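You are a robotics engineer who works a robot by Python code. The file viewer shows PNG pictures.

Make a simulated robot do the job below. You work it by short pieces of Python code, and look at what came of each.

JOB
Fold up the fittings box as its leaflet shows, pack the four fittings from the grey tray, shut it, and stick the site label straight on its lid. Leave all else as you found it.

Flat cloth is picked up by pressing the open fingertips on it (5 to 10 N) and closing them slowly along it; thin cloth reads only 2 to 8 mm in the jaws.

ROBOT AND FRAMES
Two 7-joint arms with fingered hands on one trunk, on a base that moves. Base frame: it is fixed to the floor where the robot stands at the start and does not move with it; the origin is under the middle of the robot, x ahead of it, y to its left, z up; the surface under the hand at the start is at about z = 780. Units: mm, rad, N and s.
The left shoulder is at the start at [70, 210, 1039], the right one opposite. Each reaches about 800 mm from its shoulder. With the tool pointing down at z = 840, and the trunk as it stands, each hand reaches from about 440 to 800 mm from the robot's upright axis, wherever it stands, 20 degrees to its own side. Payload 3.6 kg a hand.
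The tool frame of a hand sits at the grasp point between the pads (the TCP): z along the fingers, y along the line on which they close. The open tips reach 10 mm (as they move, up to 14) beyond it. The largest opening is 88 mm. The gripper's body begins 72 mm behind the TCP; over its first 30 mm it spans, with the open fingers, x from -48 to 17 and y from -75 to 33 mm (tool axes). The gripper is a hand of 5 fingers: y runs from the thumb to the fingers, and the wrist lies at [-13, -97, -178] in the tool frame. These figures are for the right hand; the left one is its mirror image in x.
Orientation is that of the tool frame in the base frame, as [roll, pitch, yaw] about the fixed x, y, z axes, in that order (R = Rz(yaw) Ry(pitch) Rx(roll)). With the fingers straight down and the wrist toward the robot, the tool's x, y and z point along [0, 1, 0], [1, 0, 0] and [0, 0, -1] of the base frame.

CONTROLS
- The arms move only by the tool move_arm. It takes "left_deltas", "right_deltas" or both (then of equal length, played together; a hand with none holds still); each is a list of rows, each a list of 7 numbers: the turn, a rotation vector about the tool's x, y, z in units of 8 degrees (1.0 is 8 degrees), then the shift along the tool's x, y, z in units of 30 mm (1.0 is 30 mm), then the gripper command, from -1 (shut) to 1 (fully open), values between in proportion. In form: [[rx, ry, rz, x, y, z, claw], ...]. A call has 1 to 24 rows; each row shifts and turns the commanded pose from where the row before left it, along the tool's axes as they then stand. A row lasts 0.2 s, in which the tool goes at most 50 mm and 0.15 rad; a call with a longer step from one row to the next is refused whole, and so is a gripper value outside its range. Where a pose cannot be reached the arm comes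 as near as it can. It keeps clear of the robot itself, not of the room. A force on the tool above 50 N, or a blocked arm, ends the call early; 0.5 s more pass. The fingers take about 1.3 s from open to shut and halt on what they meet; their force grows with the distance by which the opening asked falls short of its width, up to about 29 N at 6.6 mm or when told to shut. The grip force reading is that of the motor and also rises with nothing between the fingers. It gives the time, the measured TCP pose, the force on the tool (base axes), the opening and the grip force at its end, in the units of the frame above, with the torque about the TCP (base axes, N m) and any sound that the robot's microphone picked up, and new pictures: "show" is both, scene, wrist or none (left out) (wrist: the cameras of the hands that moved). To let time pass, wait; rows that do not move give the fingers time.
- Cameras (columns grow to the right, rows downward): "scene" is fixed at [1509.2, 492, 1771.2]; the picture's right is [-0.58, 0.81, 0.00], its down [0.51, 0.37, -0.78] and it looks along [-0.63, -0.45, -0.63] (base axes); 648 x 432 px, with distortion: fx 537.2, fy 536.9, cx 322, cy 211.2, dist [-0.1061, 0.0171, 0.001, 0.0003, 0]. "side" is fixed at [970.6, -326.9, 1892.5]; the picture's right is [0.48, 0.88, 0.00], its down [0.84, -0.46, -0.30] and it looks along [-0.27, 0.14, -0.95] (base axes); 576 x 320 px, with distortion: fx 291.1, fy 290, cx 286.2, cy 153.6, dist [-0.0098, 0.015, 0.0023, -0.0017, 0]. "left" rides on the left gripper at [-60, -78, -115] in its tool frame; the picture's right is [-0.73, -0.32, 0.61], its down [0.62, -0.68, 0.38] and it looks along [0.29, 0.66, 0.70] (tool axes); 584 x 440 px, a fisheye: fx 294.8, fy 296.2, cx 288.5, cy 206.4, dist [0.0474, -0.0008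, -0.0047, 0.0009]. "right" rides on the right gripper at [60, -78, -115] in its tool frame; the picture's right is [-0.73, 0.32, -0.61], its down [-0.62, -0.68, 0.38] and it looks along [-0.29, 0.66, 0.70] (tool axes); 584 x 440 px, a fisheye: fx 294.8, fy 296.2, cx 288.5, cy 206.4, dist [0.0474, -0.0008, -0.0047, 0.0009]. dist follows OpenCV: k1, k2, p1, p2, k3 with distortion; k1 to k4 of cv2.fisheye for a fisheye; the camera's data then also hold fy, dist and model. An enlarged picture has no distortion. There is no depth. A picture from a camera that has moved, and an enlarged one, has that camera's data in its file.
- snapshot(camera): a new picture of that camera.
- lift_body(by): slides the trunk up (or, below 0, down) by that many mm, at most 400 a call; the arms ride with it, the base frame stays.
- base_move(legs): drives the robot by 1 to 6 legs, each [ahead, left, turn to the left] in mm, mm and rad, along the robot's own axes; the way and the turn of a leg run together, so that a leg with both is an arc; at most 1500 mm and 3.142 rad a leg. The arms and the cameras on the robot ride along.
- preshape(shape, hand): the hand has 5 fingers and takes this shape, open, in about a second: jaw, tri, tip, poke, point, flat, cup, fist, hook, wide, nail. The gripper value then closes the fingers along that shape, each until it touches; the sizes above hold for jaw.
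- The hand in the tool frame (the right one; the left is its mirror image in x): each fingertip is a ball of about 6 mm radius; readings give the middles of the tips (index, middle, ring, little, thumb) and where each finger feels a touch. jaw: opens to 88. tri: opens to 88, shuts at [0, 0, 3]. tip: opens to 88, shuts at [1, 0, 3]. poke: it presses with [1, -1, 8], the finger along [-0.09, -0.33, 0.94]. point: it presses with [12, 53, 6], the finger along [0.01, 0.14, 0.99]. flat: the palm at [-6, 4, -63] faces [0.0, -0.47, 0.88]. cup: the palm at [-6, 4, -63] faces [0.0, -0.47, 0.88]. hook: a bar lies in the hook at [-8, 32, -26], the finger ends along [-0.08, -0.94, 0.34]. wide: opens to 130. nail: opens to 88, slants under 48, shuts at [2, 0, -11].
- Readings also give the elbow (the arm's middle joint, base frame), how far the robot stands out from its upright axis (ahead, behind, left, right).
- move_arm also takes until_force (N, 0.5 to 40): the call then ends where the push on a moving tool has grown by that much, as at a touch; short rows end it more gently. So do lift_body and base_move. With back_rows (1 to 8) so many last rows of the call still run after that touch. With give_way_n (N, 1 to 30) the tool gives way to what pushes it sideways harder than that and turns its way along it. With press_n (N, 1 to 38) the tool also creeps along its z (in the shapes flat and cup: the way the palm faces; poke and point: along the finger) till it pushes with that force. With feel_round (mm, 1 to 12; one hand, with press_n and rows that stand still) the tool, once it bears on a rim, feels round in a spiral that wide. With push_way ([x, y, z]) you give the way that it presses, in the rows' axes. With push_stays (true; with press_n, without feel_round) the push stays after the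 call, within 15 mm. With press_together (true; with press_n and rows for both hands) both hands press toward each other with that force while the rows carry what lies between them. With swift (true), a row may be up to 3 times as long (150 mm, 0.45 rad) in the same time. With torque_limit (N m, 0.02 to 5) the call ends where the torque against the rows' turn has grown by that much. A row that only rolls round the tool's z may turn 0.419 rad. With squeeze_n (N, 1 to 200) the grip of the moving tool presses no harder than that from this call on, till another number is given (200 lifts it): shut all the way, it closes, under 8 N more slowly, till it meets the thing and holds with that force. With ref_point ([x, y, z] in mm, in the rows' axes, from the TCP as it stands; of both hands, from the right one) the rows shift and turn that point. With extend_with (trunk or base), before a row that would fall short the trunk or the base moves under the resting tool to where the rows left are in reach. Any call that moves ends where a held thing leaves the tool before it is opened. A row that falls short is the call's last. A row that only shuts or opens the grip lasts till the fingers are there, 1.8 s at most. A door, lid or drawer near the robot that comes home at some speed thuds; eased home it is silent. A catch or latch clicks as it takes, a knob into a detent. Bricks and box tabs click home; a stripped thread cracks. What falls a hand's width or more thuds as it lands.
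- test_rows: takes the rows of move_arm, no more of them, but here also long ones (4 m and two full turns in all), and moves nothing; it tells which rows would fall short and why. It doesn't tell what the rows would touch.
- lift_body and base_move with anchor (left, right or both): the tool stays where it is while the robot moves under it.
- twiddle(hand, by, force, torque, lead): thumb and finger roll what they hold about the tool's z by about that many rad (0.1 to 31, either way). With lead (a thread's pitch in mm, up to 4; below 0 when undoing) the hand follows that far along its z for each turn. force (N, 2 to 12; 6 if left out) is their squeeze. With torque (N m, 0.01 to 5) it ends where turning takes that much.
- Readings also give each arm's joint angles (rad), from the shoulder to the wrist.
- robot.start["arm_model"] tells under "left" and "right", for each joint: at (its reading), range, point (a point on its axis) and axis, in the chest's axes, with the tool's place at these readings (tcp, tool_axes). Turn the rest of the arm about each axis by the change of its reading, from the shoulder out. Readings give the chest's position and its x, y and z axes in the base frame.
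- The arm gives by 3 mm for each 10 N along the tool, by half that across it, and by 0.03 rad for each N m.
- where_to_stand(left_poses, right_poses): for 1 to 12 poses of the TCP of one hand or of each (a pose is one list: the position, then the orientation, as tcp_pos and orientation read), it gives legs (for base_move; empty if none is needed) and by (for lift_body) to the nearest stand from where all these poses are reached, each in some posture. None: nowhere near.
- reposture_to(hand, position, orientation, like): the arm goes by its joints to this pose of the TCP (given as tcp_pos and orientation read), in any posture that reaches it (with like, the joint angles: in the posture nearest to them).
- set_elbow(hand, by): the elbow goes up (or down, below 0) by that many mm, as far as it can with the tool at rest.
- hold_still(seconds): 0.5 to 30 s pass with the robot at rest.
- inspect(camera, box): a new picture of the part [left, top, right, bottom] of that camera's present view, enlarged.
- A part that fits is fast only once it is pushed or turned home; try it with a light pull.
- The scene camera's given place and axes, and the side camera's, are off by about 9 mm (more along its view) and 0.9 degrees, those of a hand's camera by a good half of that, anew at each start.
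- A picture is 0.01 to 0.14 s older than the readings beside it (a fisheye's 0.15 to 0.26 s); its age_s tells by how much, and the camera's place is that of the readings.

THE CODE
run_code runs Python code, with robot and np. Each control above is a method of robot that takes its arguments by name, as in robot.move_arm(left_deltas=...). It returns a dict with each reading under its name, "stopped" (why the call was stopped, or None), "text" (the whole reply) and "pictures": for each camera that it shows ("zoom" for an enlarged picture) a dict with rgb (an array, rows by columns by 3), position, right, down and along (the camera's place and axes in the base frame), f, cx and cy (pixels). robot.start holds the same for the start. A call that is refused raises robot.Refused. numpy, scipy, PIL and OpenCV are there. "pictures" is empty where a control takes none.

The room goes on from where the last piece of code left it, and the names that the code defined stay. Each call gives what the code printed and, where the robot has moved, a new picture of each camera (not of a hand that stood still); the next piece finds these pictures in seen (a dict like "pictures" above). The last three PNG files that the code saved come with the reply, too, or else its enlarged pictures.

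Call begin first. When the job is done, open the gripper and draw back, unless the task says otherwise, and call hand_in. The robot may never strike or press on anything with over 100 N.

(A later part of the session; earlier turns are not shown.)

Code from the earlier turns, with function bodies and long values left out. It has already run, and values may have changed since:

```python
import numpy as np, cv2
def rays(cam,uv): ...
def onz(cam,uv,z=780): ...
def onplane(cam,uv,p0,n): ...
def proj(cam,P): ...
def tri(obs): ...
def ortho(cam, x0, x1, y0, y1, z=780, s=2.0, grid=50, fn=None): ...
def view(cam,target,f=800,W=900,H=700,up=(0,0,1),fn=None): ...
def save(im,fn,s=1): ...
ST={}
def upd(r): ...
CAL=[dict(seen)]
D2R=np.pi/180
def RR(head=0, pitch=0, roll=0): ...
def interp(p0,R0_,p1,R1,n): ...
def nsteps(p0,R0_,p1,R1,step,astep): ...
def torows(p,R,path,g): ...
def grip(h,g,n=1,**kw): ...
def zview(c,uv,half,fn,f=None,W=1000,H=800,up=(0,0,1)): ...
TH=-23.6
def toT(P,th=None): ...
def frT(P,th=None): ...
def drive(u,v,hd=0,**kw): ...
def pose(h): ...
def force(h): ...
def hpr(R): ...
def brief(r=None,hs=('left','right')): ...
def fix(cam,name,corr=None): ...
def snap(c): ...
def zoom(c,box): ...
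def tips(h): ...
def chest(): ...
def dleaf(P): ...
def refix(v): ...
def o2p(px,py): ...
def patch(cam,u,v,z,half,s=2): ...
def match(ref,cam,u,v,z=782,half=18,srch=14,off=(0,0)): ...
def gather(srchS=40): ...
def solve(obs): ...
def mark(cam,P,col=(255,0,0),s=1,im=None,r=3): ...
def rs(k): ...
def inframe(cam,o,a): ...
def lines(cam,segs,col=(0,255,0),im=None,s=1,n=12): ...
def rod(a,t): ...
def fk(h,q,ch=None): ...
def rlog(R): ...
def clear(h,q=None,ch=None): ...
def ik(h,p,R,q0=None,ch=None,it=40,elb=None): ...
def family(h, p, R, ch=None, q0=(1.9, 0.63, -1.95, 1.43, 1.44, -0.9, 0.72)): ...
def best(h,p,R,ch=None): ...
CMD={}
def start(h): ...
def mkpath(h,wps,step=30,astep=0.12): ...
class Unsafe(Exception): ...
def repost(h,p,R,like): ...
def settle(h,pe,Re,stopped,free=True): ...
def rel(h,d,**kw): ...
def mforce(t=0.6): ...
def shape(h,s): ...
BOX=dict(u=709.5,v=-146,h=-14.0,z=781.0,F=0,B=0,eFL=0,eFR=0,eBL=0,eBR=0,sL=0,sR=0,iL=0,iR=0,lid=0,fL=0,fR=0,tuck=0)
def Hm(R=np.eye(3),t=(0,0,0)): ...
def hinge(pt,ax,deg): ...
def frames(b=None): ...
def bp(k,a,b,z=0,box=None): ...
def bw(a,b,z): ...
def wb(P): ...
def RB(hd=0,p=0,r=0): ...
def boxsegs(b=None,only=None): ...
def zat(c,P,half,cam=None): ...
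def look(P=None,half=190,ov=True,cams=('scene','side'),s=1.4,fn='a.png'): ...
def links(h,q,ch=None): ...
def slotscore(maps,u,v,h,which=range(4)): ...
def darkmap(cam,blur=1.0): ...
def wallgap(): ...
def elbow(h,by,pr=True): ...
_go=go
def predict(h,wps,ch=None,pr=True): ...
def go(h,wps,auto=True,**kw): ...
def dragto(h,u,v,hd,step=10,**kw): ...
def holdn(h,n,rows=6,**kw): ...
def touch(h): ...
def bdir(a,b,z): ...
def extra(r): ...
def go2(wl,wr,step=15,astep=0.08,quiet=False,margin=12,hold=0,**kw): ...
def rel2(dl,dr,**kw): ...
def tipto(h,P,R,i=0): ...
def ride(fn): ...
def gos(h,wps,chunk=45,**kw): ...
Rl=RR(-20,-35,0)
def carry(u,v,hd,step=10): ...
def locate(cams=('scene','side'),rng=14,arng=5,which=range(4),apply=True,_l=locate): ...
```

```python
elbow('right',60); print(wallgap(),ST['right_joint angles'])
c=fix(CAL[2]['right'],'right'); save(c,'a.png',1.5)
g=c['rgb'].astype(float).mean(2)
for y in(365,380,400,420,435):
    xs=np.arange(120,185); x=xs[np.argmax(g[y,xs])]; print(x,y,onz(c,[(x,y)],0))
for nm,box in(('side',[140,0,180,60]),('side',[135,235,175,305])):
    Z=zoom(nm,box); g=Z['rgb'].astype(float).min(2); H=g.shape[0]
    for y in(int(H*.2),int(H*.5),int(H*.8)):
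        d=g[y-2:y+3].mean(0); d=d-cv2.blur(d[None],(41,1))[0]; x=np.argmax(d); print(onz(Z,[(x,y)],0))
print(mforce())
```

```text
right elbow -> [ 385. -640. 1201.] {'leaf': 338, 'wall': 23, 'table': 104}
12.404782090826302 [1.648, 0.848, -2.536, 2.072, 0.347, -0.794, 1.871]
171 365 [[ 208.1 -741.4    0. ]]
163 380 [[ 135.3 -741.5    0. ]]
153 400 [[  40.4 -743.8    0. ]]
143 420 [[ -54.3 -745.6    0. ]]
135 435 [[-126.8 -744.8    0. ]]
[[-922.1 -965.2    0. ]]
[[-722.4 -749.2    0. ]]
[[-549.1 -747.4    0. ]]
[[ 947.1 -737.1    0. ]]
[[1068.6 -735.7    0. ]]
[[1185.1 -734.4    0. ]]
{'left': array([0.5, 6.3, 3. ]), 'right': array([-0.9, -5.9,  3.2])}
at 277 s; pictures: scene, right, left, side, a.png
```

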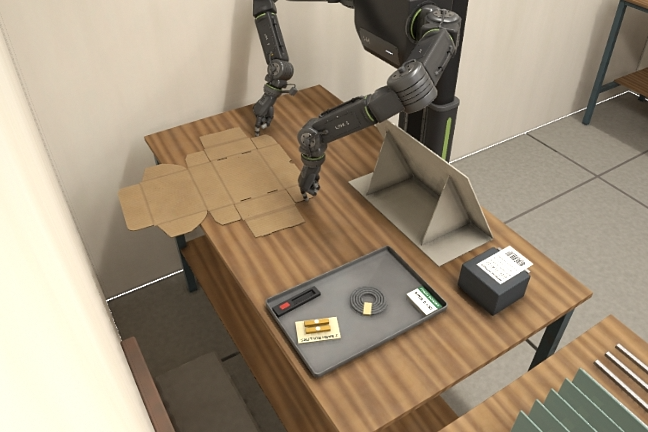

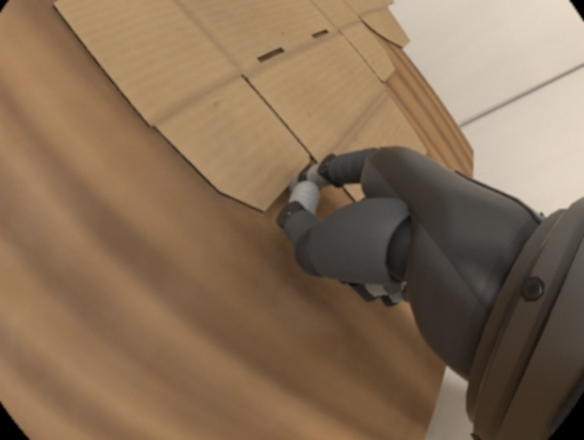

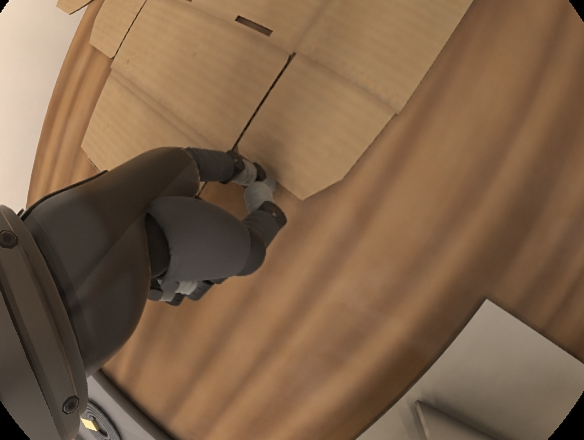

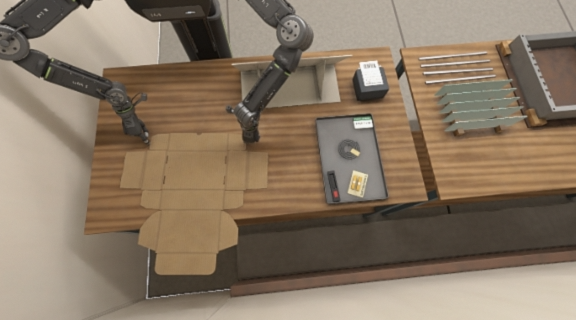

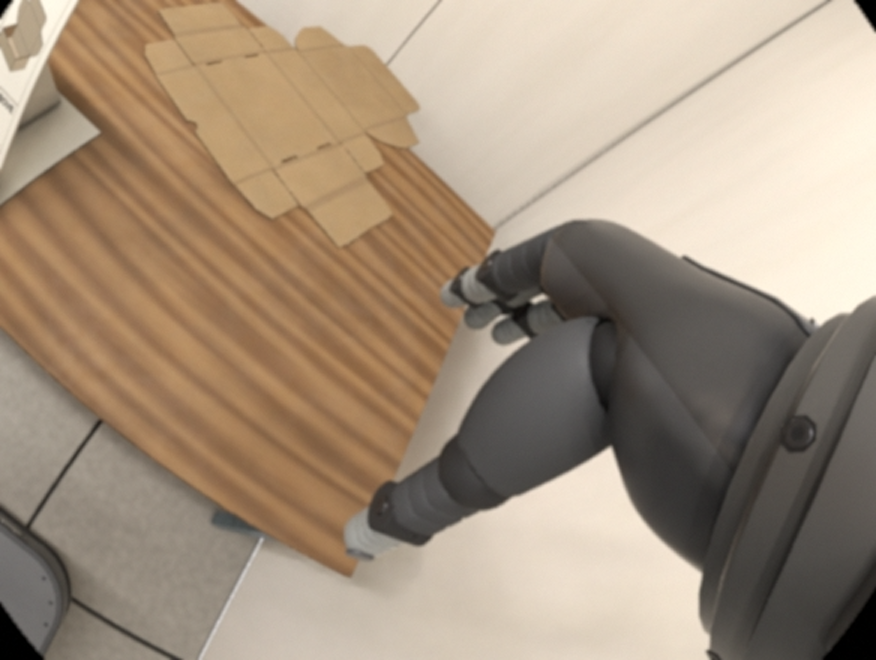

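```python
lib13=r'''
def links(h,q,ch=None):
    p,R,pts,axs=fk(h,q,ch)
    s=1 if h=='right' else -1
    L=[]
    for a,b,r in((pts[1],pts[3],62),(pts[3],pts[5],55),(pts[5],pts[6],50),(pts[6],p+R@[-10*s,-20,-80],40),(p+R@[-10*s,-20,-80],p,25),(pts[6],p+R@[60*s,-78,-115],22)):
        for t in np.linspace(0,1,8): L.append([*(a+(b-a)*t),r])
    for k in(-1,1): L.append([*(pts[3]+k*30*axs[3]),58])
    return np.array(L)
def clear(h,q=None,ch=None):
    L=links(h,ST[h+'_joint angles'] if q is None else q,ch)
    ov=(L[:24,0]+L[:24,3]>183)
    return dict(leaf=round((dleaf(L[:,:3])-L[:,3]).min()),wall=round((L[:,1]+731-L[:,3]).min()),table=round((np.hypot(np.maximum(0,L[:24,2]-780),np.maximum(0,183-L[:24,0]))-L[:24,3]).min()))
def wallgap(): return round(toT([*ST['robot x, y, heading'][:2],0])[1]-ST['stands out'][3]+741)
def relaxed(h,q,ch=None,lim=-2.22):
    ch=chest() if ch is None else ch; p,R,_,_=fk(h,q,ch); q=q.copy()
    for i in range(8):
        if q[2]>=lim-0.01: break
        pp,_,pts,axs=fk(h,q,ch); J=np.vstack([np.cross(axs,pp-pts).T/300,axs.T]); n=np.linalg.svd(J)[2][-1]
        if abs(n[2])<0.1: break
        q,e=ik(h,p,R,q+n/n[2]*min(0.08,lim-q[2]),ch,6)
    return q
def natural(h,p,R,ch,q0=(1.5,0.4,-2.2,1.5,0.8,-0.6,1.3)):
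    q,e=ik(h,np.array(p,float),R,q0,ch,80); q=relaxed(h,q,ch); return q,e
def mkch(u,v,z,hd=0): return (np.array([u+3,v,z],float),rod([0,0,1],hd*D2R))
'''
exec(lib13)
print(clear('right'),wallgap(),clear('left'))
Rl,Rr=start('left')[1],start('right')[1]
for ch in[mkch(93,-217,1204),mkch(93,-130,1204),mkch(93,-130,1260),mkch(20,-130,1240),mkch(93,-80,1240)]:
    out=[]
    for (u,v) in((692,-230),(680,-290),(670,-345)):
        ql,e1=natural('left',*tipto('left',[u-112,v+200,785],Rl),ch); qr,e2=natural('right',*tipto('right',[u-112,v-200,785],Rr),ch)
        out.append((clear('left',ql,ch)['leaf'],clear('right',qr,ch)['wall'],round(max(e1,e2),3)))
    print(ch[0],out)
```

```text
{'leaf': 339, 'wall': 15, 'table': 105} 15 {'leaf': 42, 'wall': 653, 'table': 134}
[  96. -217. 1204.] [(44, -4, np.float64(0.0)), (50, -33, np.float64(0.001)), (54, -48, np.float64(0.0))]
[  96. -130. 1204.] [(60, 50, np.float64(0.0)), (63, 36, np.float64(0.0)), (60, 29, np.float64(0.001))]
[  96. -130. 1260.] [(65, 65, np.float64(0.001)), (64, 49, np.float64(0.0)), (60, 40, np.float64(0.0))]
[  23. -130. 1240.] [(33, 89, np.float64(0.0)), (31, 69, np.float64(0.0)), (25, 58, np.float64(0.0))]
[  96.  -80. 1240.] [(68, 99, np.float64(0.0)), (66, 89, np.float64(0.001)), (58, 84, np.float64(0.0))]
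at 277 s; pictures: none, as the robot has not moved
```

```python
def resync():
    for h in('left','right'): CMD[h]=pose(h)
def drive(u,v,hd=0,**kw):
    x,y,a=ST['robot x, y, heading']; t=frT([u,v,0]); d=t[:2]-[x,y]
    da=(TH+hd)*D2R-a
    def loc(d,a): return [d[0]*np.cos(a)+d[1]*np.sin(a),-d[0]*np.sin(a)+d[1]*np.cos(a)]
    legs=[]
    if abs(da)>0.02: legs.append([0,0,float(da)]); a+=da
    l=loc(d,a); legs.append([float(l[0]),float(l[1]),0])
    r=upd(robot.base_move(legs=legs,**kw)); extra(r); resync()
    x,y,a=ST['robot x, y, heading']; print('base T',toT([x,y,0])[:2],'hd %.1f'%(a/D2R-TH),r['stopped'],clear('left'),clear('right'),wallgap())
    return r
def lift(by,**kw):
    r=upd(robot.lift_body(by=by,**kw)); extra(r); resync(); print('chest',chest()[0],r['stopped'],clear('left'),clear('right'),wallgap())
def unsq(up=15):
    rel2(bdir(0,10,0),bdir(0,-10,0),quiet=True,auto=False,margin=0); rel2((0,0,up),(0,0,up),quiet=True,auto=False,margin=0)
def sq(a=-112,N=3.0,b=195.5):
    go2([tipto('left',bw(a,b+13,14),start('left')[1])],[tipto('right',bw(a,-b-13,14),start('right')[1])],quiet=True)
    for h in('left','right'):
        rel(h,(0,0,-20),step=3,until_force=1.5,quiet=True)
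    rel2(bdir(0,-7,0),bdir(0,7,0),step=3,quiet=True)
    for i in range(10):
        f=mforce(); fl,fr=wb(f['left']+bw(0,0,0)),wb(f['right']+bw(0,0,0))
        if (fl[1]-fr[1])/2>N: break
        rel2(bdir(0,-1,0),bdir(0,1,0),quiet=True)
    print(i,fl,fr,wb(tips('left')[0]),wb(tips('right')[0]))
unsq(20); drive(93,-150,anchor='both'); lift(30,anchor='both'); drive(93,-85,anchor='both'); brief()
```

```text
clear right {'leaf': 350, 'wall': 6, 'table': 105}
   clear right {'leaf': 347, 'wall': -3, 'table': 124}
base T [  95.2 -147.1] hd 0.2 None {'leaf': 56, 'wall': 659, 'table': 155} {'leaf': 347, 'wall': 33, 'table': 125} 34
chest [  97.6 -147.5 1233.2] None {'leaf': 66, 'wall': 660, 'table': 154} {'leaf': 346, 'wall': 40, 'table': 125} 40
base T [ 93.3 -84.2] hd 0.3 None {'leaf': 62, 'wall': 657, 'table': 155} {'leaf': 342, 'wall': 84, 'table': 124} 89
left [558.    6.3 836.6] hpr [-20.1 -34.9   0.3] F [ 0.2  1.1 -0.6] w 0.0 gf 0.0 elb [ 450.  222. 1190.]
right [ 511.2 -449.1  811.6] hpr [ 4.7 -8.3  0.2] F [0.1 0.6 0. ] w 0.0 gf 0.1 elb [ 284. -577. 1223.]
at 284 s; pictures: scene, right, left, side
```

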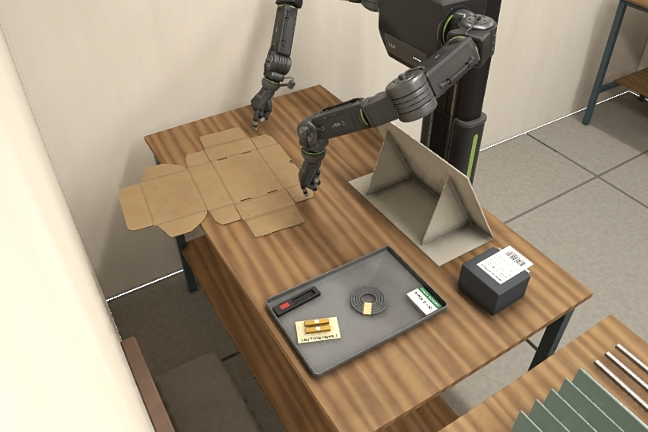

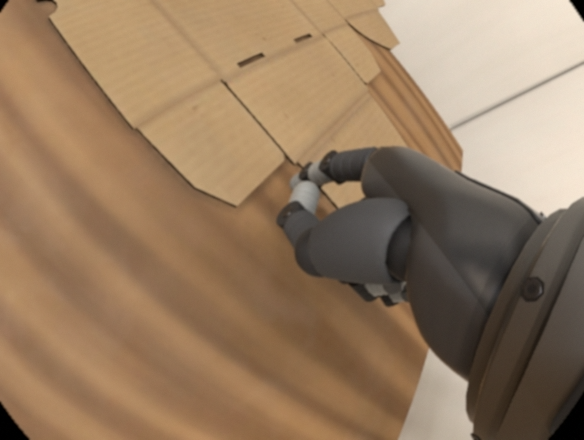

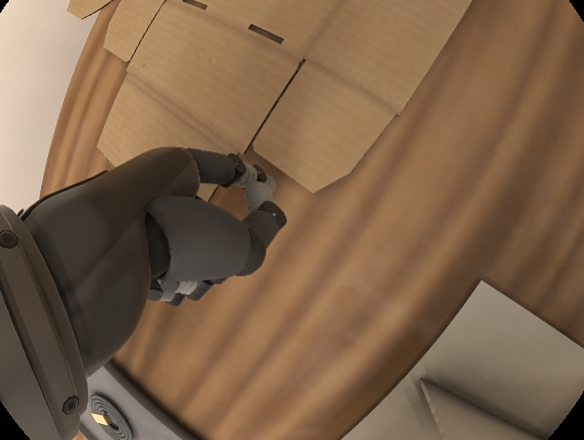

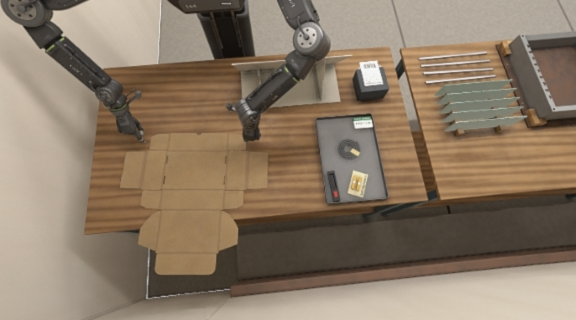

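```python
locate(rng=6,arng=2); sq()
for u,v,hd in[(685,-270,-2.5),(680,-310,-1),(675,-350,0)]:
    carry(u,v,hd)
    if wallgap()<30: break
locate(rng=10,arng=3); print(wb(tips('left')[0]),wb(tips('right')[0]),ST['right_joint angles'])
```

```text
box [ 690.6 -230.7   -5.1] score 2.75 [('scene', [-1.6, -0.5, -0.7]), ('side', [1.2, 0.1, -0.1])]
STOPPED: stopped in row 6 (left hand): the force on the tool changed by as much as was asked; the commanded pose now lies on the row's line, as far along as the tool got
left [561.   12.7 817. ] hpr [-20.1 -34.9   0.3] F [-0.3 -0.  -0.2] w 80.7 gf 0.0 elb [ 449.  221. 1176.]
   err [-0.2  0.6  9.7] ang 0.0
STOPPED: stopped in row 7 (right hand): the force on the tool changed by as much as was asked; the commanded pose now lies on the row's line, as far along as the tool got
right [ 509.7 -443.9  792.6] hpr [ 4.8 -8.1  0.2] F [0.2 0.4 0.1] w 0.0 gf 0.0 elb [ 284. -582. 1201.]
   err [1.  0.8 8.2] ang 0.3
4 [0.3 3.7 1.7] [ 0.3 -2.9  0.6] [-110.8  200.4    4.6] [-112.8 -199.1    1.9]
{'left': array([-0.3,  5.5,  1.6]), 'right': array([ 0.8, -4.5,  2.4])} {'leaf': 46, 'wall': 610, 'table': 136} {'leaf': 342, 'wall': 81, 'table': 104} 88
{'left': array([0.3, 5.4, 1.9]), 'right': array([-0.4, -4.4,  1.5])} {'leaf': 67, 'wall': 568, 'table': 135} {'leaf': 343, 'wall': 77, 'table': 104} 89
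{'left': array([ 0.9, -0.6,  1.9]), 'right': array([-0. , -0.6,  1.3])} {'leaf': 54, 'wall': 525, 'table': 136} {'leaf': 343, 'wall': 74, 'table': 104} 82
box [ 677.3 -331.6   -0.4] score 2.76 [('scene', [-2.6, 0.4, -0.2]), ('side', [1.2, 0.1, -0.2])]
[-114.1  179.1    7. ] [-114.7 -217.4    2.9] [1.295, 1.384, -2.119, 1.552, 1.274, -0.258, 0.353]
at 304 s; pictures: scene, right, left, side
```

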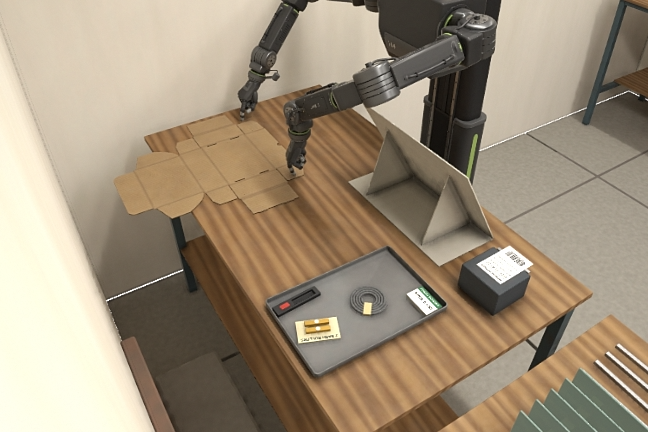

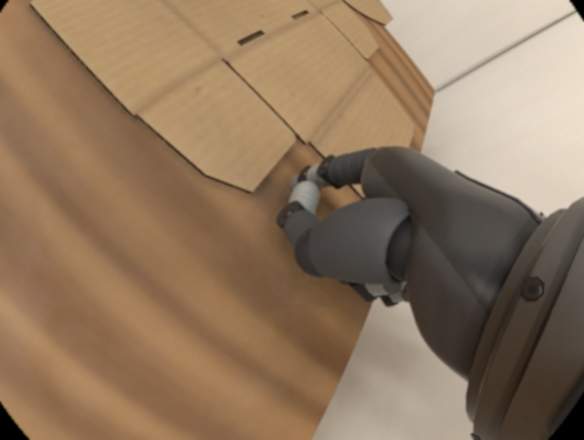

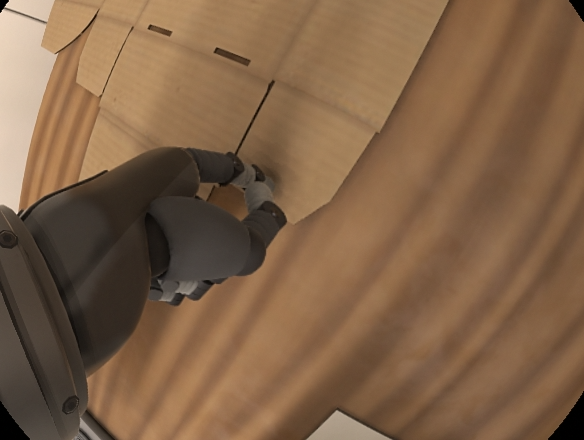

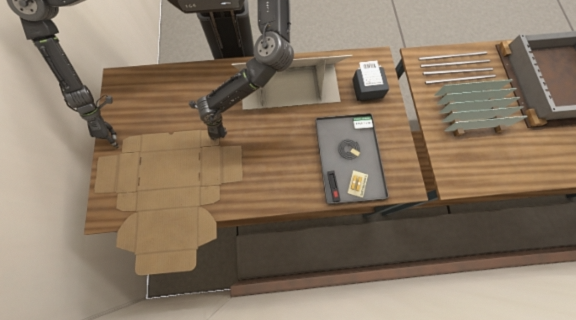

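```python
print('leaflet foot',onz(fix(seen['left'],'left'),[(337,410),(310,437),(395,437)],782))
sc=snap('scene'); print(onz(sc,[(348,181)],782), onz(snap('side'),[(242,108),(241,75)],782))
rel2((0,0,100),(0,0,100),quiet=True)
for ch in[mkch(-120,-130,1150),mkch(-150,-150,1100),mkch(-120,-160,1100),mkch(-100,-160,1200),mkch(-150,-120,1100,-15),mkch(-180,-100,1100,-20)]:
    for pt in(0,15):
        out=[]
        for (u,v) in((677,-335),(600,-335),(520,-335)):
            ql,e1=natural('left',*tipto('left',[u-112,v+200,785],RR(-15,pt)),ch); qr,e2=natural('right',*tipto('right',[u-112,v-200,785],RR(-10,pt)),ch)
            out.append((clear('left',ql,ch)['leaf'],clear('right',qr,ch)['wall'],round(float(max(e1,e2)),3)))
        print(ch[0],pt,out)
```

```text
leaflet foot [[443.8 -33.2 782. ]
 [443.    7.4 782. ]
 [392.6 -36.8 782. ]]
[[438.  -39.5 782. ]] [[437.5 -35.1 782. ]
 [274.1 -32.6 782. ]]
[-117. -130. 1150.] 0 [(-51, 107, 0.001), (-23, 62, 0.001), (7, 35, 0.0)]
[-117. -130. 1150.] 15 [(-45, 92, 0.0), (-19, 56, 0.001), (5, 33, 0.0)]
[-147. -150. 1100.] 0 [(-46, 100, 0.001), (-19, 50, 0.001), (7, 19, 0.001)]
[-147. -150. 1100.] 15 [(-41, 81, 0.0), (-19, 40, 0.001), (5, 15, 0.0)]
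[-117. -160. 1100.] 0 [(-51, 70, 0.0), (-23, 28, 0.0), (7, 2, 0.0)]
[-117. -160. 1100.] 15 [(-46, 54, 0.0), (-19, 21, 0.0), (5, -1, 0.001)]
[ -97. -160. 1200.] 0 [(-51, 84, 0.0), (-22, 41, 0.0), (7, 13, 0.0)]
[ -97. -160. 1200.] 15 [(-43, 73, 0.0), (-19, 37, 0.0), (5, 15, 0.0)]
[-147. -120. 1100.] 0 [(-54, 143, 0.0), (-26, 101, 0.0), (7, 57, 0.0)]
[-147. -120. 1100.] 15 [(-51, 148, 0.001), (-19, 83, 0.0), (5, 47, 0.001)]
[-177. -100. 1100.] 0 [(-54, 157, 0.233), (-24, 143, 0.0), (7, 99, 0.0)]
[-177. -100. 1100.] 15 [(-48, 157, 0.105), (-19, 138, 0.0), (5, 84, 0.0)]
at 306 s; pictures: scene, right, left, side
```

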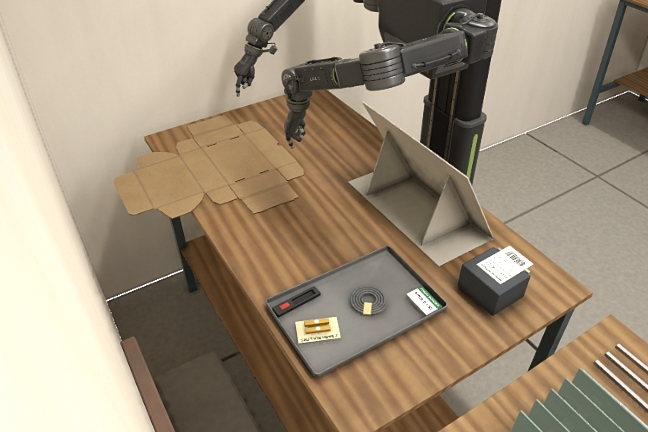

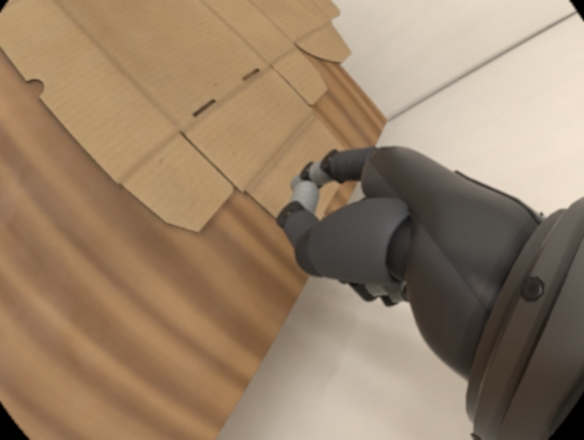

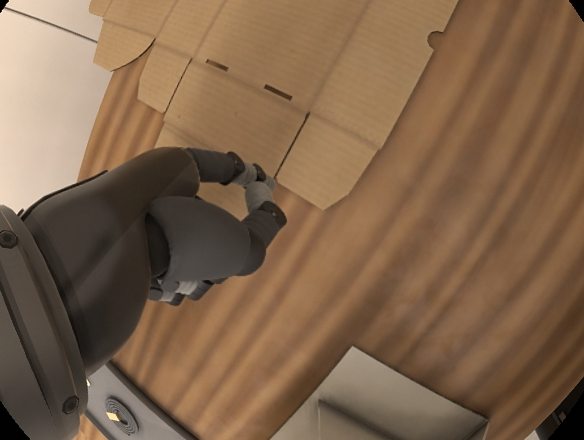

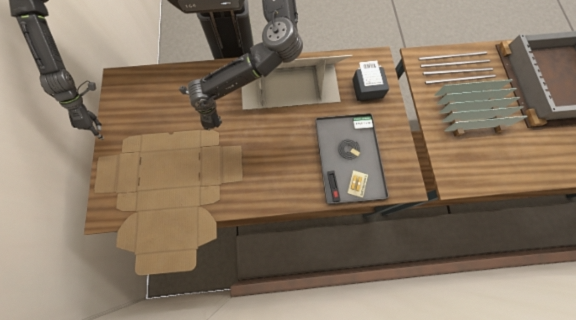

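```python
for ch in[mkch(93,-85,1233),mkch(93,-110,1200)]:
  for pl,pr_ in((-10,5),(-25,10),(-35,15)):
        out=[]
        for (u,v) in((677,-340),(600,-345),(520,-345),(470,-345)):
            ql,e1=natural('left',*tipto('left',[u+86,v+200,785],RR(-15,pl)),ch); qr,e2=natural('right',*tipto('right',[u+86,v-200,785],RR(-15,pr_)),ch)
            out.append((clear('left',ql,ch)['leaf'],clear('right',qr,ch)['wall'],round(float(e1),3),round(float(e2),3)))
        print(ch[0],pl,pr_,out)
for ch in[mkch(-150,-130,1100),mkch(-200,-130,1100),mkch(-200,-110,1100,-10)]:
  for hd in(0,15):
        out=[]
        for (u,v) in((520,-345),(470,-345),(400,-345)):
            ql,e1=natural('left',*tipto('left',[u-112,v+200,785],RR(hd,0)),ch); qr,e2=natural('right',*tipto('right',[u-112,v-200,785],RR(-15,0)),ch)
            out.append((clear('left',ql,ch)['leaf'],clear('right',qr,ch)['wall'],round(float(e1),3),round(float(e2),3)))
        print(ch[0],hd,out)
```

```text
[  96.  -85. 1233.] -10 5 [(3, 152, 0.001, 0.0), (35, 116, 0.0, 0.0), (20, 88, 0.0, 0.0), (-10, 78, 0.0, 0.001)]
[  96.  -85. 1233.] -25 10 [(-7, 153, 0.124, 0.0), (35, 116, 0.0, 0.001), (57, 89, 0.0, 0.0), (31, 79, 0.001, 0.0)]
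[  96.  -85. 1233.] -35 15 [(6, 155, 0.231, 0.0), (-11, 117, 0.007, 0.0), (55, 91, 0.0, 0.0), (55, 81, 0.001, 0.0)]
[  96. -110. 1200.] -10 5 [(20, 128, 0.0, 0.001), (37, 83, 0.0, 0.0), (20, 58, 0.0, 0.0), (-9, 48, 0.0, 0.0)]
[  96. -110. 1200.] -25 10 [(-11, 123, 0.049, 0.0), (42, 82, 0.0, 0.0), (57, 59, 0.0, 0.0), (31, 49, 0.0, 0.001)]
[  96. -110. 1200.] -35 15 [(4, 122, 0.15, 0.0), (20, 83, 0.0, 0.0), (56, 60, 0.0, 0.0), (56, 51, 0.0, 0.0)]
[-147. -130. 1100.] 0 [(46, 37, 0.0, 0.0), (53, 25, 0.001, 0.0), (78, 22, 0.0, 0.0)]
[-147. -130. 1100.] 15 [(67, 37, 0.001, 0.0), (72, 25, 0.001, 0.0), (92, 22, 0.0, 0.0)]
[-197. -130. 1100.] 0 [(46, 54, 0.001, 0.0), (53, 37, 0.0, 0.0), (78, 22, 0.0, 0.001)]
[-197. -130. 1100.] 15 [(73, 54, 0.0, 0.0), (72, 37, 0.001, 0.0), (92, 22, 0.0, 0.001)]
[-197. -110. 1100.] 0 [(46, 82, 0.0, 0.0), (53, 59, 0.0, 0.001), (78, 40, 0.0, 0.0)]
[-197. -110. 1100.] 15 [(71, 82, 0.0, 0.0), (72, 59, 0.0, 0.001), (92, 40, 0.0, 0.0)]
at 306 s; pictures: none, as the robot has not moved
```

```python
lift(-25,anchor='both')
go('right',[tipto('right',bw(92,-208,60),RR(-15,8,0))],quiet=True)
gos('left',[tipto('left',bw(92,208,60),RR(-15,6,0))],quiet=True); locate(rng=6,arng=2)
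def seat(h,a,b):
    go(h,[tipto(h,bw(a,b,14),start(h)[1])],quiet=True)
    import io,contextlib
    with contextlib.redirect_stdout(io.StringIO()): r=rel(h,(0,0,-20),step=3,until_force=2,quiet=True)
    rel(h,(0,0,-0.6),quiet=True); print(h,'seated',wb(tips(h)[0]),force(h),bool(r['stopped']),clear(h))
def squeeze(N=1.5,d=5):
    rel2(bdir(0,-d,0),bdir(0,d,0),step=3,quiet=True)
    for i in range(10):
        f=mforce(); fl,fr=wb(f['left']+bw(0,0,0)),wb(f['right']+bw(0,0,0))
        if (fl[1]-fr[1])/2>N: break
        rel2(bdir(0,-1,0),bdir(0,1,0),quiet=True)
    print(i,fl,fr,wb(tips('left')[0]),wb(tips('right')[0]))
seat('left',92,208); seat('right',92,-208); squeeze(1.0)
rel2(bdir(-8,0,0),bdir(-8,0,0),step=3,quiet=True)
carry(635,-345,0); carry(595,-357,0); locate(rng=10,arng=3)
```

```text
chest [  94.4  -90.2 1211.2] None {'leaf': 98, 'wall': 525, 'table': 235} {'leaf': 334, 'wall': 61, 'table': 205} 79
box [ 678.6 -332.    -0.2] score 2.60 [('scene', [-1.2, -0.6, -0.7]), ('side', [-0.7, 0.7, -0.1])]
left seated [ 93.1 205.9   1.7] [-0.2 -0.1  2.7] True {'leaf': 38, 'wall': 573, 'table': 76}
right seated [  92.3 -209.     1.5] [ 0.1 -0.5  2.3] True {'leaf': 333, 'wall': 149, 'table': 71}
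5 [-0.6  1.9  0.9] [ 0.7 -1.6  1.9] [ 92.7 197.8   2.9] [  91.6 -200.9    2. ]
   clear left {'leaf': 18, 'wall': 563, 'table': 77}
   clear left {'leaf': 23, 'wall': 550, 'table': 76}
{'left': array([0.4, 2.7, 0.7]), 'right': array([ 0.1, -2.1,  3.2])} {'leaf': 23, 'wall': 550, 'table': 76} {'leaf': 332, 'wall': 116, 'table': 71} 128
{'left': array([0.6, 3.5, 1.2]), 'right': array([ 1.1, -3.1,  2.7])} {'leaf': 29, 'wall': 538, 'table': 78} {'leaf': 333, 'wall': 98, 'table': 72} 112
box [ 587.2 -356.8    0.4] score 2.50 [('scene', [-3.6, -2.2, 0.5]), ('side', [2.2, 0.4, -0.8])]
at 342 s; pictures: scene, right, left, side
```

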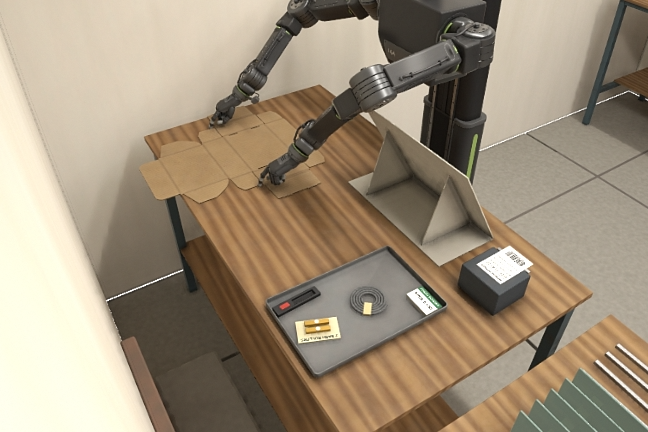

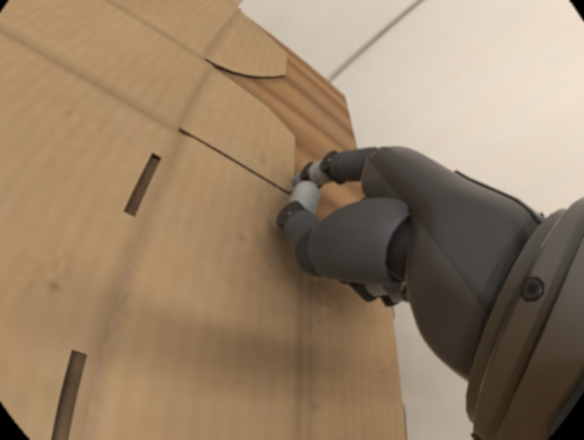

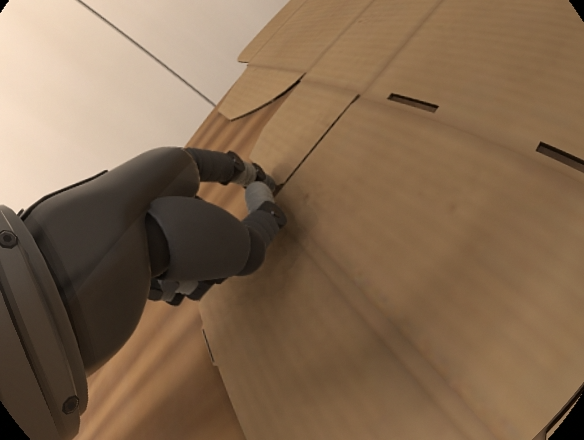

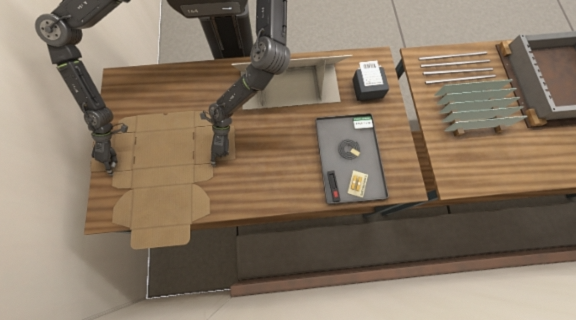

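```python
rel('left',bdir(6,6,0),quiet=True); rel('left',(0,0,15),quiet=True)
gos('left',[tipto('left',bw(95,208,25),RR(-10,-24,0))],quiet=True)
seat('left',92,208); rel('left',bdir(-7,-6,0),step=3,quiet=True); squeeze(1.0,0.1)
for u in(545,505,475):
    carry(u,-357,0)
    if clear('left')['leaf']<30: break
locate(rng=10,arng=3)
```

```text
left seated [ 90.2 208.7   4. ] [ 0.3 -0.3  1.7] True {'leaf': 74, 'wall': 527, 'table': 128}
3 [-0.8  1.4  3.1] [ 0.1 -2.5  1.7] [ 86.8 201.    5.2] [  92.  -197.9    2.7]
{'left': array([0.1, 2.9, 2.1]), 'right': array([ 0.8, -2.3,  1.7])} {'leaf': 37, 'wall': 518, 'table': 126} {'leaf': 330, 'wall': 83, 'table': 70} 98
{'left': array([0.9, 2.7, 2.2]), 'right': array([ 0.7, -3. ,  1.2])} {'leaf': 52, 'wall': 518, 'table': 127} {'leaf': 328, 'wall': 73, 'table': 71} 87
{'left': array([0.9, 2. , 1.3]), 'right': array([ 0.4, -1.7,  1.7])} {'leaf': 34, 'wall': 517, 'table': 127} {'leaf': 330, 'wall': 68, 'table': 71} 83
box [ 475.7 -353.7   -0.3] score 2.58 [('scene', [-0.9, -1.5, -0.5]), ('side', [0.9, 0.5, -0.5])]
at 366 s; pictures: scene, right, left, side
```

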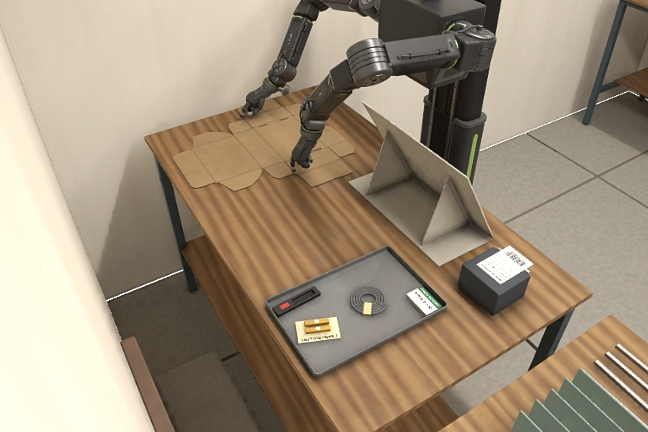

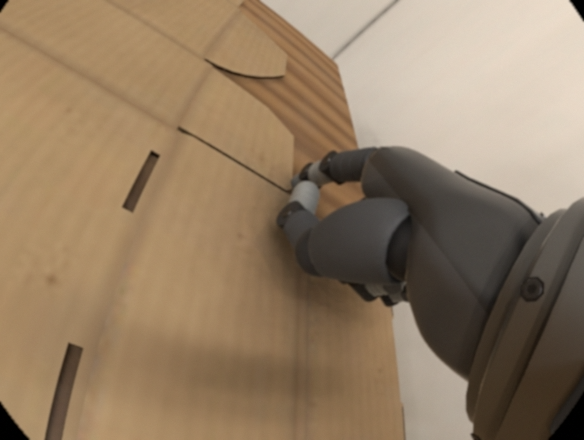

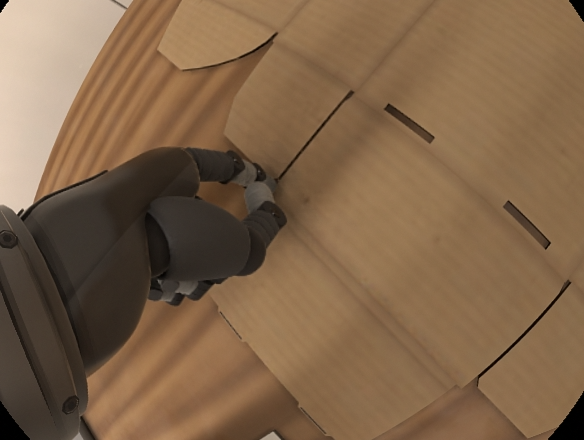

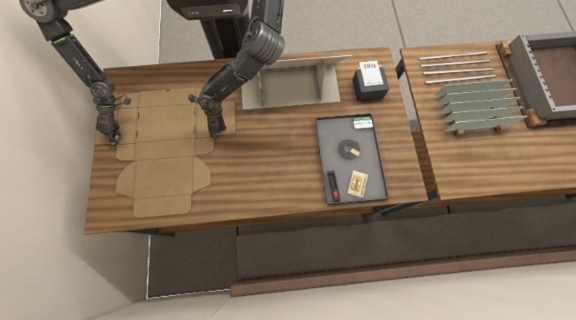

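```python
rel2(bdir(6,6,0),bdir(6,-6,0),quiet=True); rel2((0,0,60),(0,0,60),quiet=True)
go2([([560,-110,1150],RR(-10,0,0))],[([560,-400,1100],RR(0,0,0))],step=30,astep=0.12)
print(clear('left'),clear('right'),wallgap())
for u in(0,-100,-200,-300):
    ch=mkch(u,-90,chest()[0][2]); print(u,clear('left',None,ch),clear('right',None,ch))
```

```text
left [ 559.9 -110.7 1148.4] hpr [-9.9 -0.1  0.1] F [ 0.3 -0.3 -0.8] w 0.0 gf 0.0 elb [ 403.  204. 1379.]
right [ 559.5 -398.6 1096.7] hpr [-0.2  0.3  0. ] F [-1.   0.  -0.1] w 0.2 gf 0.1 elb [ 248. -593. 1191.]
{'leaf': 172, 'wall': 554, 'table': 367} {'leaf': 331, 'wall': 74, 'table': 350} 78
0 {'leaf': 117, 'wall': 550, 'table': 381} {'leaf': 328, 'wall': 72, 'table': 352}
-100 {'leaf': 110, 'wall': 550, 'table': 416} {'leaf': 348, 'wall': 72, 'table': 371}
-200 {'leaf': 165, 'wall': 550, 'table': 455} {'leaf': 373, 'wall': 72, 'table': 403}
-300 {'leaf': 246, 'wall': 550, 'table': 460} {'leaf': 413, 'wall': 72, 'table': 411}
at 372 s; pictures: scene, right, left, side
```

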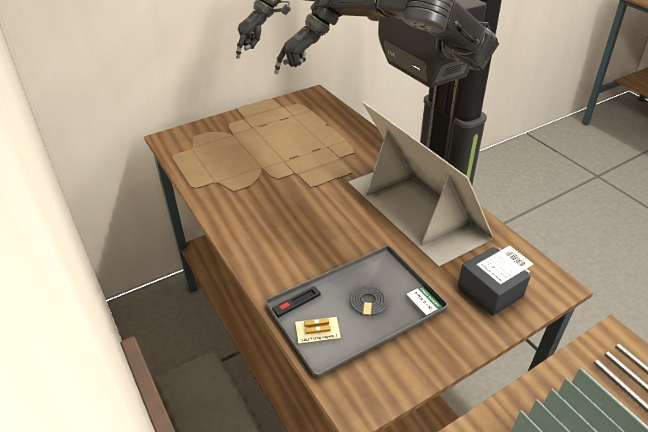

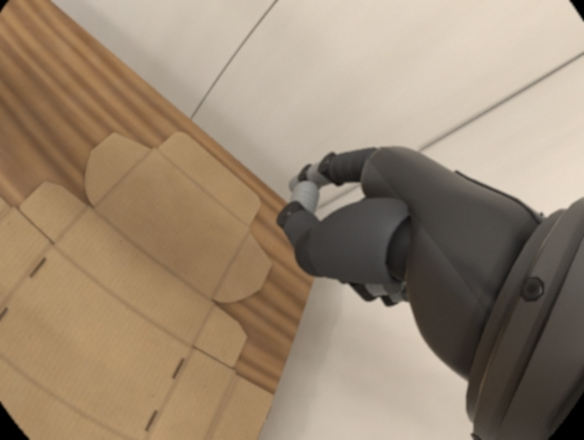

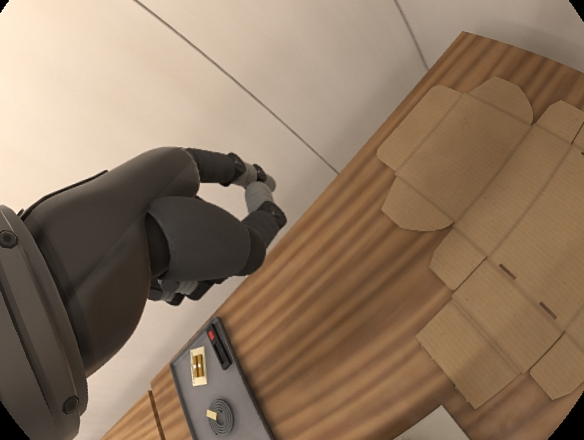

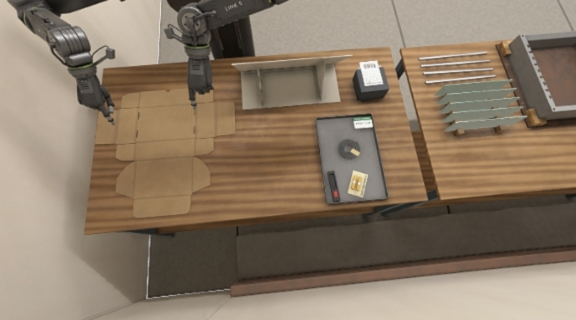

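```python
drive(-290,-90)
go2([([270,-130,900],RR(0,10,0))],[([270,-370,900],RR(0,10,0))],step=30,astep=0.12)
for q in family('right',*pose('right'),q0=ST['right_joint angles'])[::3]: print(np.round(q,2).tolist(),fk('right',q)[2][3].round(),clear('right',q))
elbow('right',-250); print(ST['right_joint angles'],wallgap())
for i in range(4):
    rel('right',(20*(-1)**i,0,-20*(-1)**i),step=3,quiet=True,auto=False); print(ST['right_joint angles'],toT(ST['right_elbow']).round(),wallgap())
```

```text
base T [-291.3  -93. ] hd 0.3 None {'leaf': 239, 'wall': 548, 'table': 458} {'leaf': 410, 'wall': 69, 'table': 408} 69
left [ 268.3 -129.3  899.3] hpr [ 0.4  9.9 -0.1] F [-0.6  0.3 -0.7] w 0.0 gf 0.0 elb [  87.  134. 1207.]
right [ 271.7 -371.2  900.6] hpr [ 0.2  9.8 -0.1] F [-0.2 -0.4 -0.2] w 0.2 gf 0.0 elb [ -86. -560. 1097.]
[0.47, -0.37, 0.61, 1.89, -0.09, -1.4, -0.68] [ -63. -209.  953.] {'leaf': 308, 'wall': 292, 'table': 192}
[0.35, -0.15, 0.39, 1.89, 0.05, -1.4, -0.42] [ -87. -269.  925.] {'leaf': 308, 'wall': 292, 'table': 192}
[0.28, 0.1, 0.18, 1.89, 0.18, -1.37, -0.14] [-106. -340.  917.] {'leaf': 308, 'wall': 292, 'table': 192}
[0.25, 0.36, -0.02, 1.89, 0.3, -1.31, 0.13] [-116. -412.  931.] {'leaf': 308, 'wall': 233, 'table': 192}
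[0.29, 0.61, -0.23, 1.89, 0.4, -1.21, 0.39] [-116. -475.  966.] {'leaf': 308, 'wall': 174, 'table': 192}
[0.4, 0.83, -0.49, 1.89, 0.47, -1.11, 0.64] [-108. -522. 1013.] {'leaf': 308, 'wall': 133, 'table': 192}
[0.59, 0.99, -0.79, 1.89, 0.51, -1.01, 0.84] [ -95. -549. 1059.] {'leaf': 308, 'wall': 112, 'table': 192}
[0.82, 1.08, -1.11, 1.89, 0.52, -0.93, 1.01] [ -83. -562. 1098.] {'leaf': 308, 'wall': 104, 'table': 192}
[1.08, 1.11, -1.43, 1.89, 0.52, -0.87, 1.15] [ -71. -567. 1131.] {'leaf': 308, 'wall': 102, 'table': 192}
[1.35, 1.11, -1.76, 1.89, 0.51, -0.81, 1.29] [ -59. -567. 1161.] {'leaf': 308, 'wall': 102, 'table': 192}
[1.6, 1.07, -2.09, 1.89, 0.48, -0.75, 1.46] [ -45. -561. 1194.] {'leaf': 308, 'wall': 105, 'table': 192}
[1.83, 0.98, -2.39, 1.89, 0.42, -0.68, 1.67] [ -28. -547. 1229.] {'leaf': 308, 'wall': 113, 'table': 192}
   right elbow -> [-114. -365.  923.] {'leaf': 309, 'wall': 275, 'table': 192}
[0.255, 0.202, 0.106, 1.899, 0.232, -1.349, -0.035] 313
[0.281, 0.244, 0.042, 1.78, 0.241, -1.244, 0.01] [-107. -379.  927.] 306
[0.248, 0.26, 0.061, 1.895, 0.255, -1.326, 0.026] [-116. -382.  922.] 301
[0.283, 0.25, 0.042, 1.778, 0.244, -1.244, 0.01] [-107. -378.  926.] 305
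[0.25, 0.262, 0.059, 1.895, 0.255, -1.326, 0.03] [-118. -384.  925.] 301
at 388 s; pictures: scene, right, left, side
```

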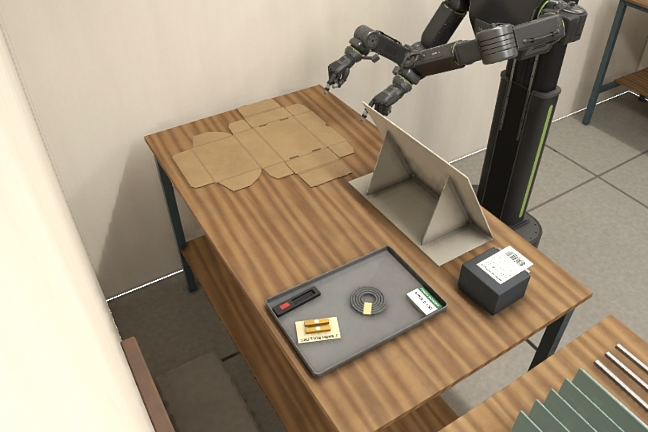

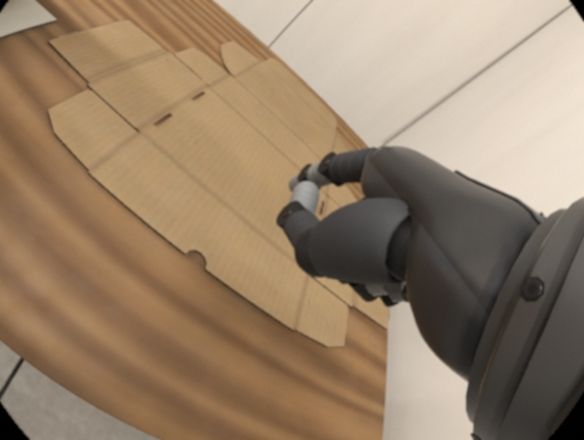

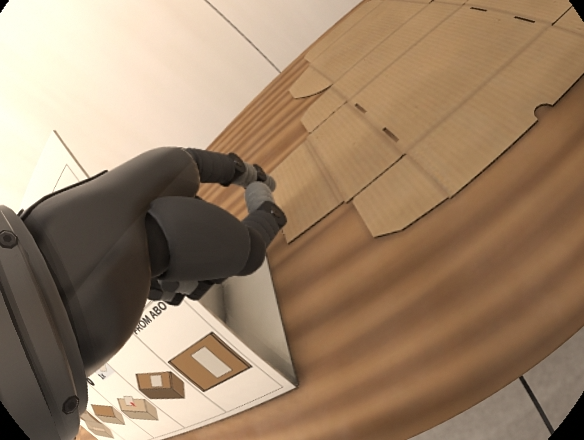

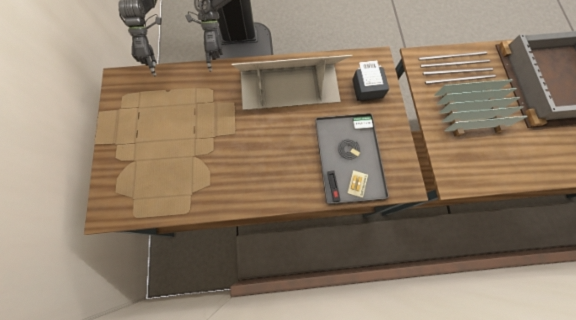

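```python
lib14=r'''
def predict(h,wps,ch=None,pr=True):
    q=np.array(ST[h+'_joint angles']); worst={}; emax=0
    for p,R in mkpath(h,wps,30,0.15):
        q,e=ik(h,p,R,q,ch); emax=max(e,emax)
        for qq in([q,relaxed(h,q,ch)] if q[2]<-2.25 else [q]):
            for k,v in clear(h,qq,ch).items(): worst[k]=min(worst.get(k,1e9),v)
    PRED[h]=(worst,q)
    if pr: print('predict',h,'worst',worst,'end',clear(h,q,ch),'err %.3f'%emax,'q',np.round(q,2).tolist(),'elbow',fk(h,q,ch)[2][3].round())
    return min(worst.values()),emax
PRED={}
def autoelbow(h,wps):
    predict(h,wps,pr=False); w=PRED[h][0]; q3=ST[h+'_joint angles'][2]
    if w['wall']<45: elbow(h,60 if q3<-1.6 else -80,pr=False)
    elif w['leaf']<40 and -2.42<q3<-1.6: elbow(h,60,pr=False)
def go(h,wps,auto=True,**kw):
    if auto and not kw.get('test'):
        autoelbow(h,wps); predict(h,wps,pr=False)
        if PRED[h][0]['wall']<30 and PRED[h][0]['wall']<clear(h)['wall']-2: raise Unsafe(str(PRED[h]))
    r=_go(h,wps,**kw)
    if wallgap()<30: print('   WALLGAP',wallgap())
    return r
_go2=go2
def go2(wl,wr,auto=True,**kw):
    if auto:
        autoelbow('left',wl); autoelbow('right',wr); predict('right',wr,pr=False)
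        if PRED['right'][0]['wall']<30 and PRED['right'][0]['wall']<clear('right')['wall']-2: raise Unsafe(str(PRED['right']))
    r=_go2(wl,wr,auto=False,**kw)
    if wallgap()<30: print('   WALLGAP',wallgap())
    return r
'''
exec(lib14)
elbow('left',-280); print(ST['left_joint angles'])
drive(-290,-240); drive(-170,-240)
go('left',[tipto('left',bw(92,208,40),RR(10,12,0))],test=True)
go('right',[tipto('right',bw(92,-208,40),RR(-10,12,0))],test=True)
```

```text
left elbow -> [  60.  164. 1081.] {'leaf': 81, 'wall': 521, 'table': 191}
[1.155, 0.244, -1.525, 1.628, 0.351, -1.412, 1.466]
base T [-284.9 -236.1] hd 0.3 None {'leaf': 219, 'wall': 373, 'table': 191} {'leaf': 438, 'wall': 113, 'table': 190} 157
base T [-174.2 -244.2] hd 0.3 None {'leaf': 140, 'wall': 371, 'table': 191} {'leaf': 412, 'wall': 110, 'table': 156} 149
predict left worst {'leaf': 31, 'wall': 388, 'table': 100} end {'leaf': 31, 'wall': 489, 'table': 100} err 0.000 q [1.1, 0.25, -1.52, 0.99, 0.32, -0.9, 1.4] elbow [ 167.   18. 1064.]
['every row is in reach']
predict right worst {'leaf': 411, 'wall': 115, 'table': 100} end {'leaf': 441, 'wall': 120, 'table': 100} err 0.000 q [0.6, 0.2, 0.04, 1.04, 0.09, -0.8, 0.07] elbow [  93. -513.  970.]
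['every row is in reach']
at 393 s; pictures: scene, right, left, side
```

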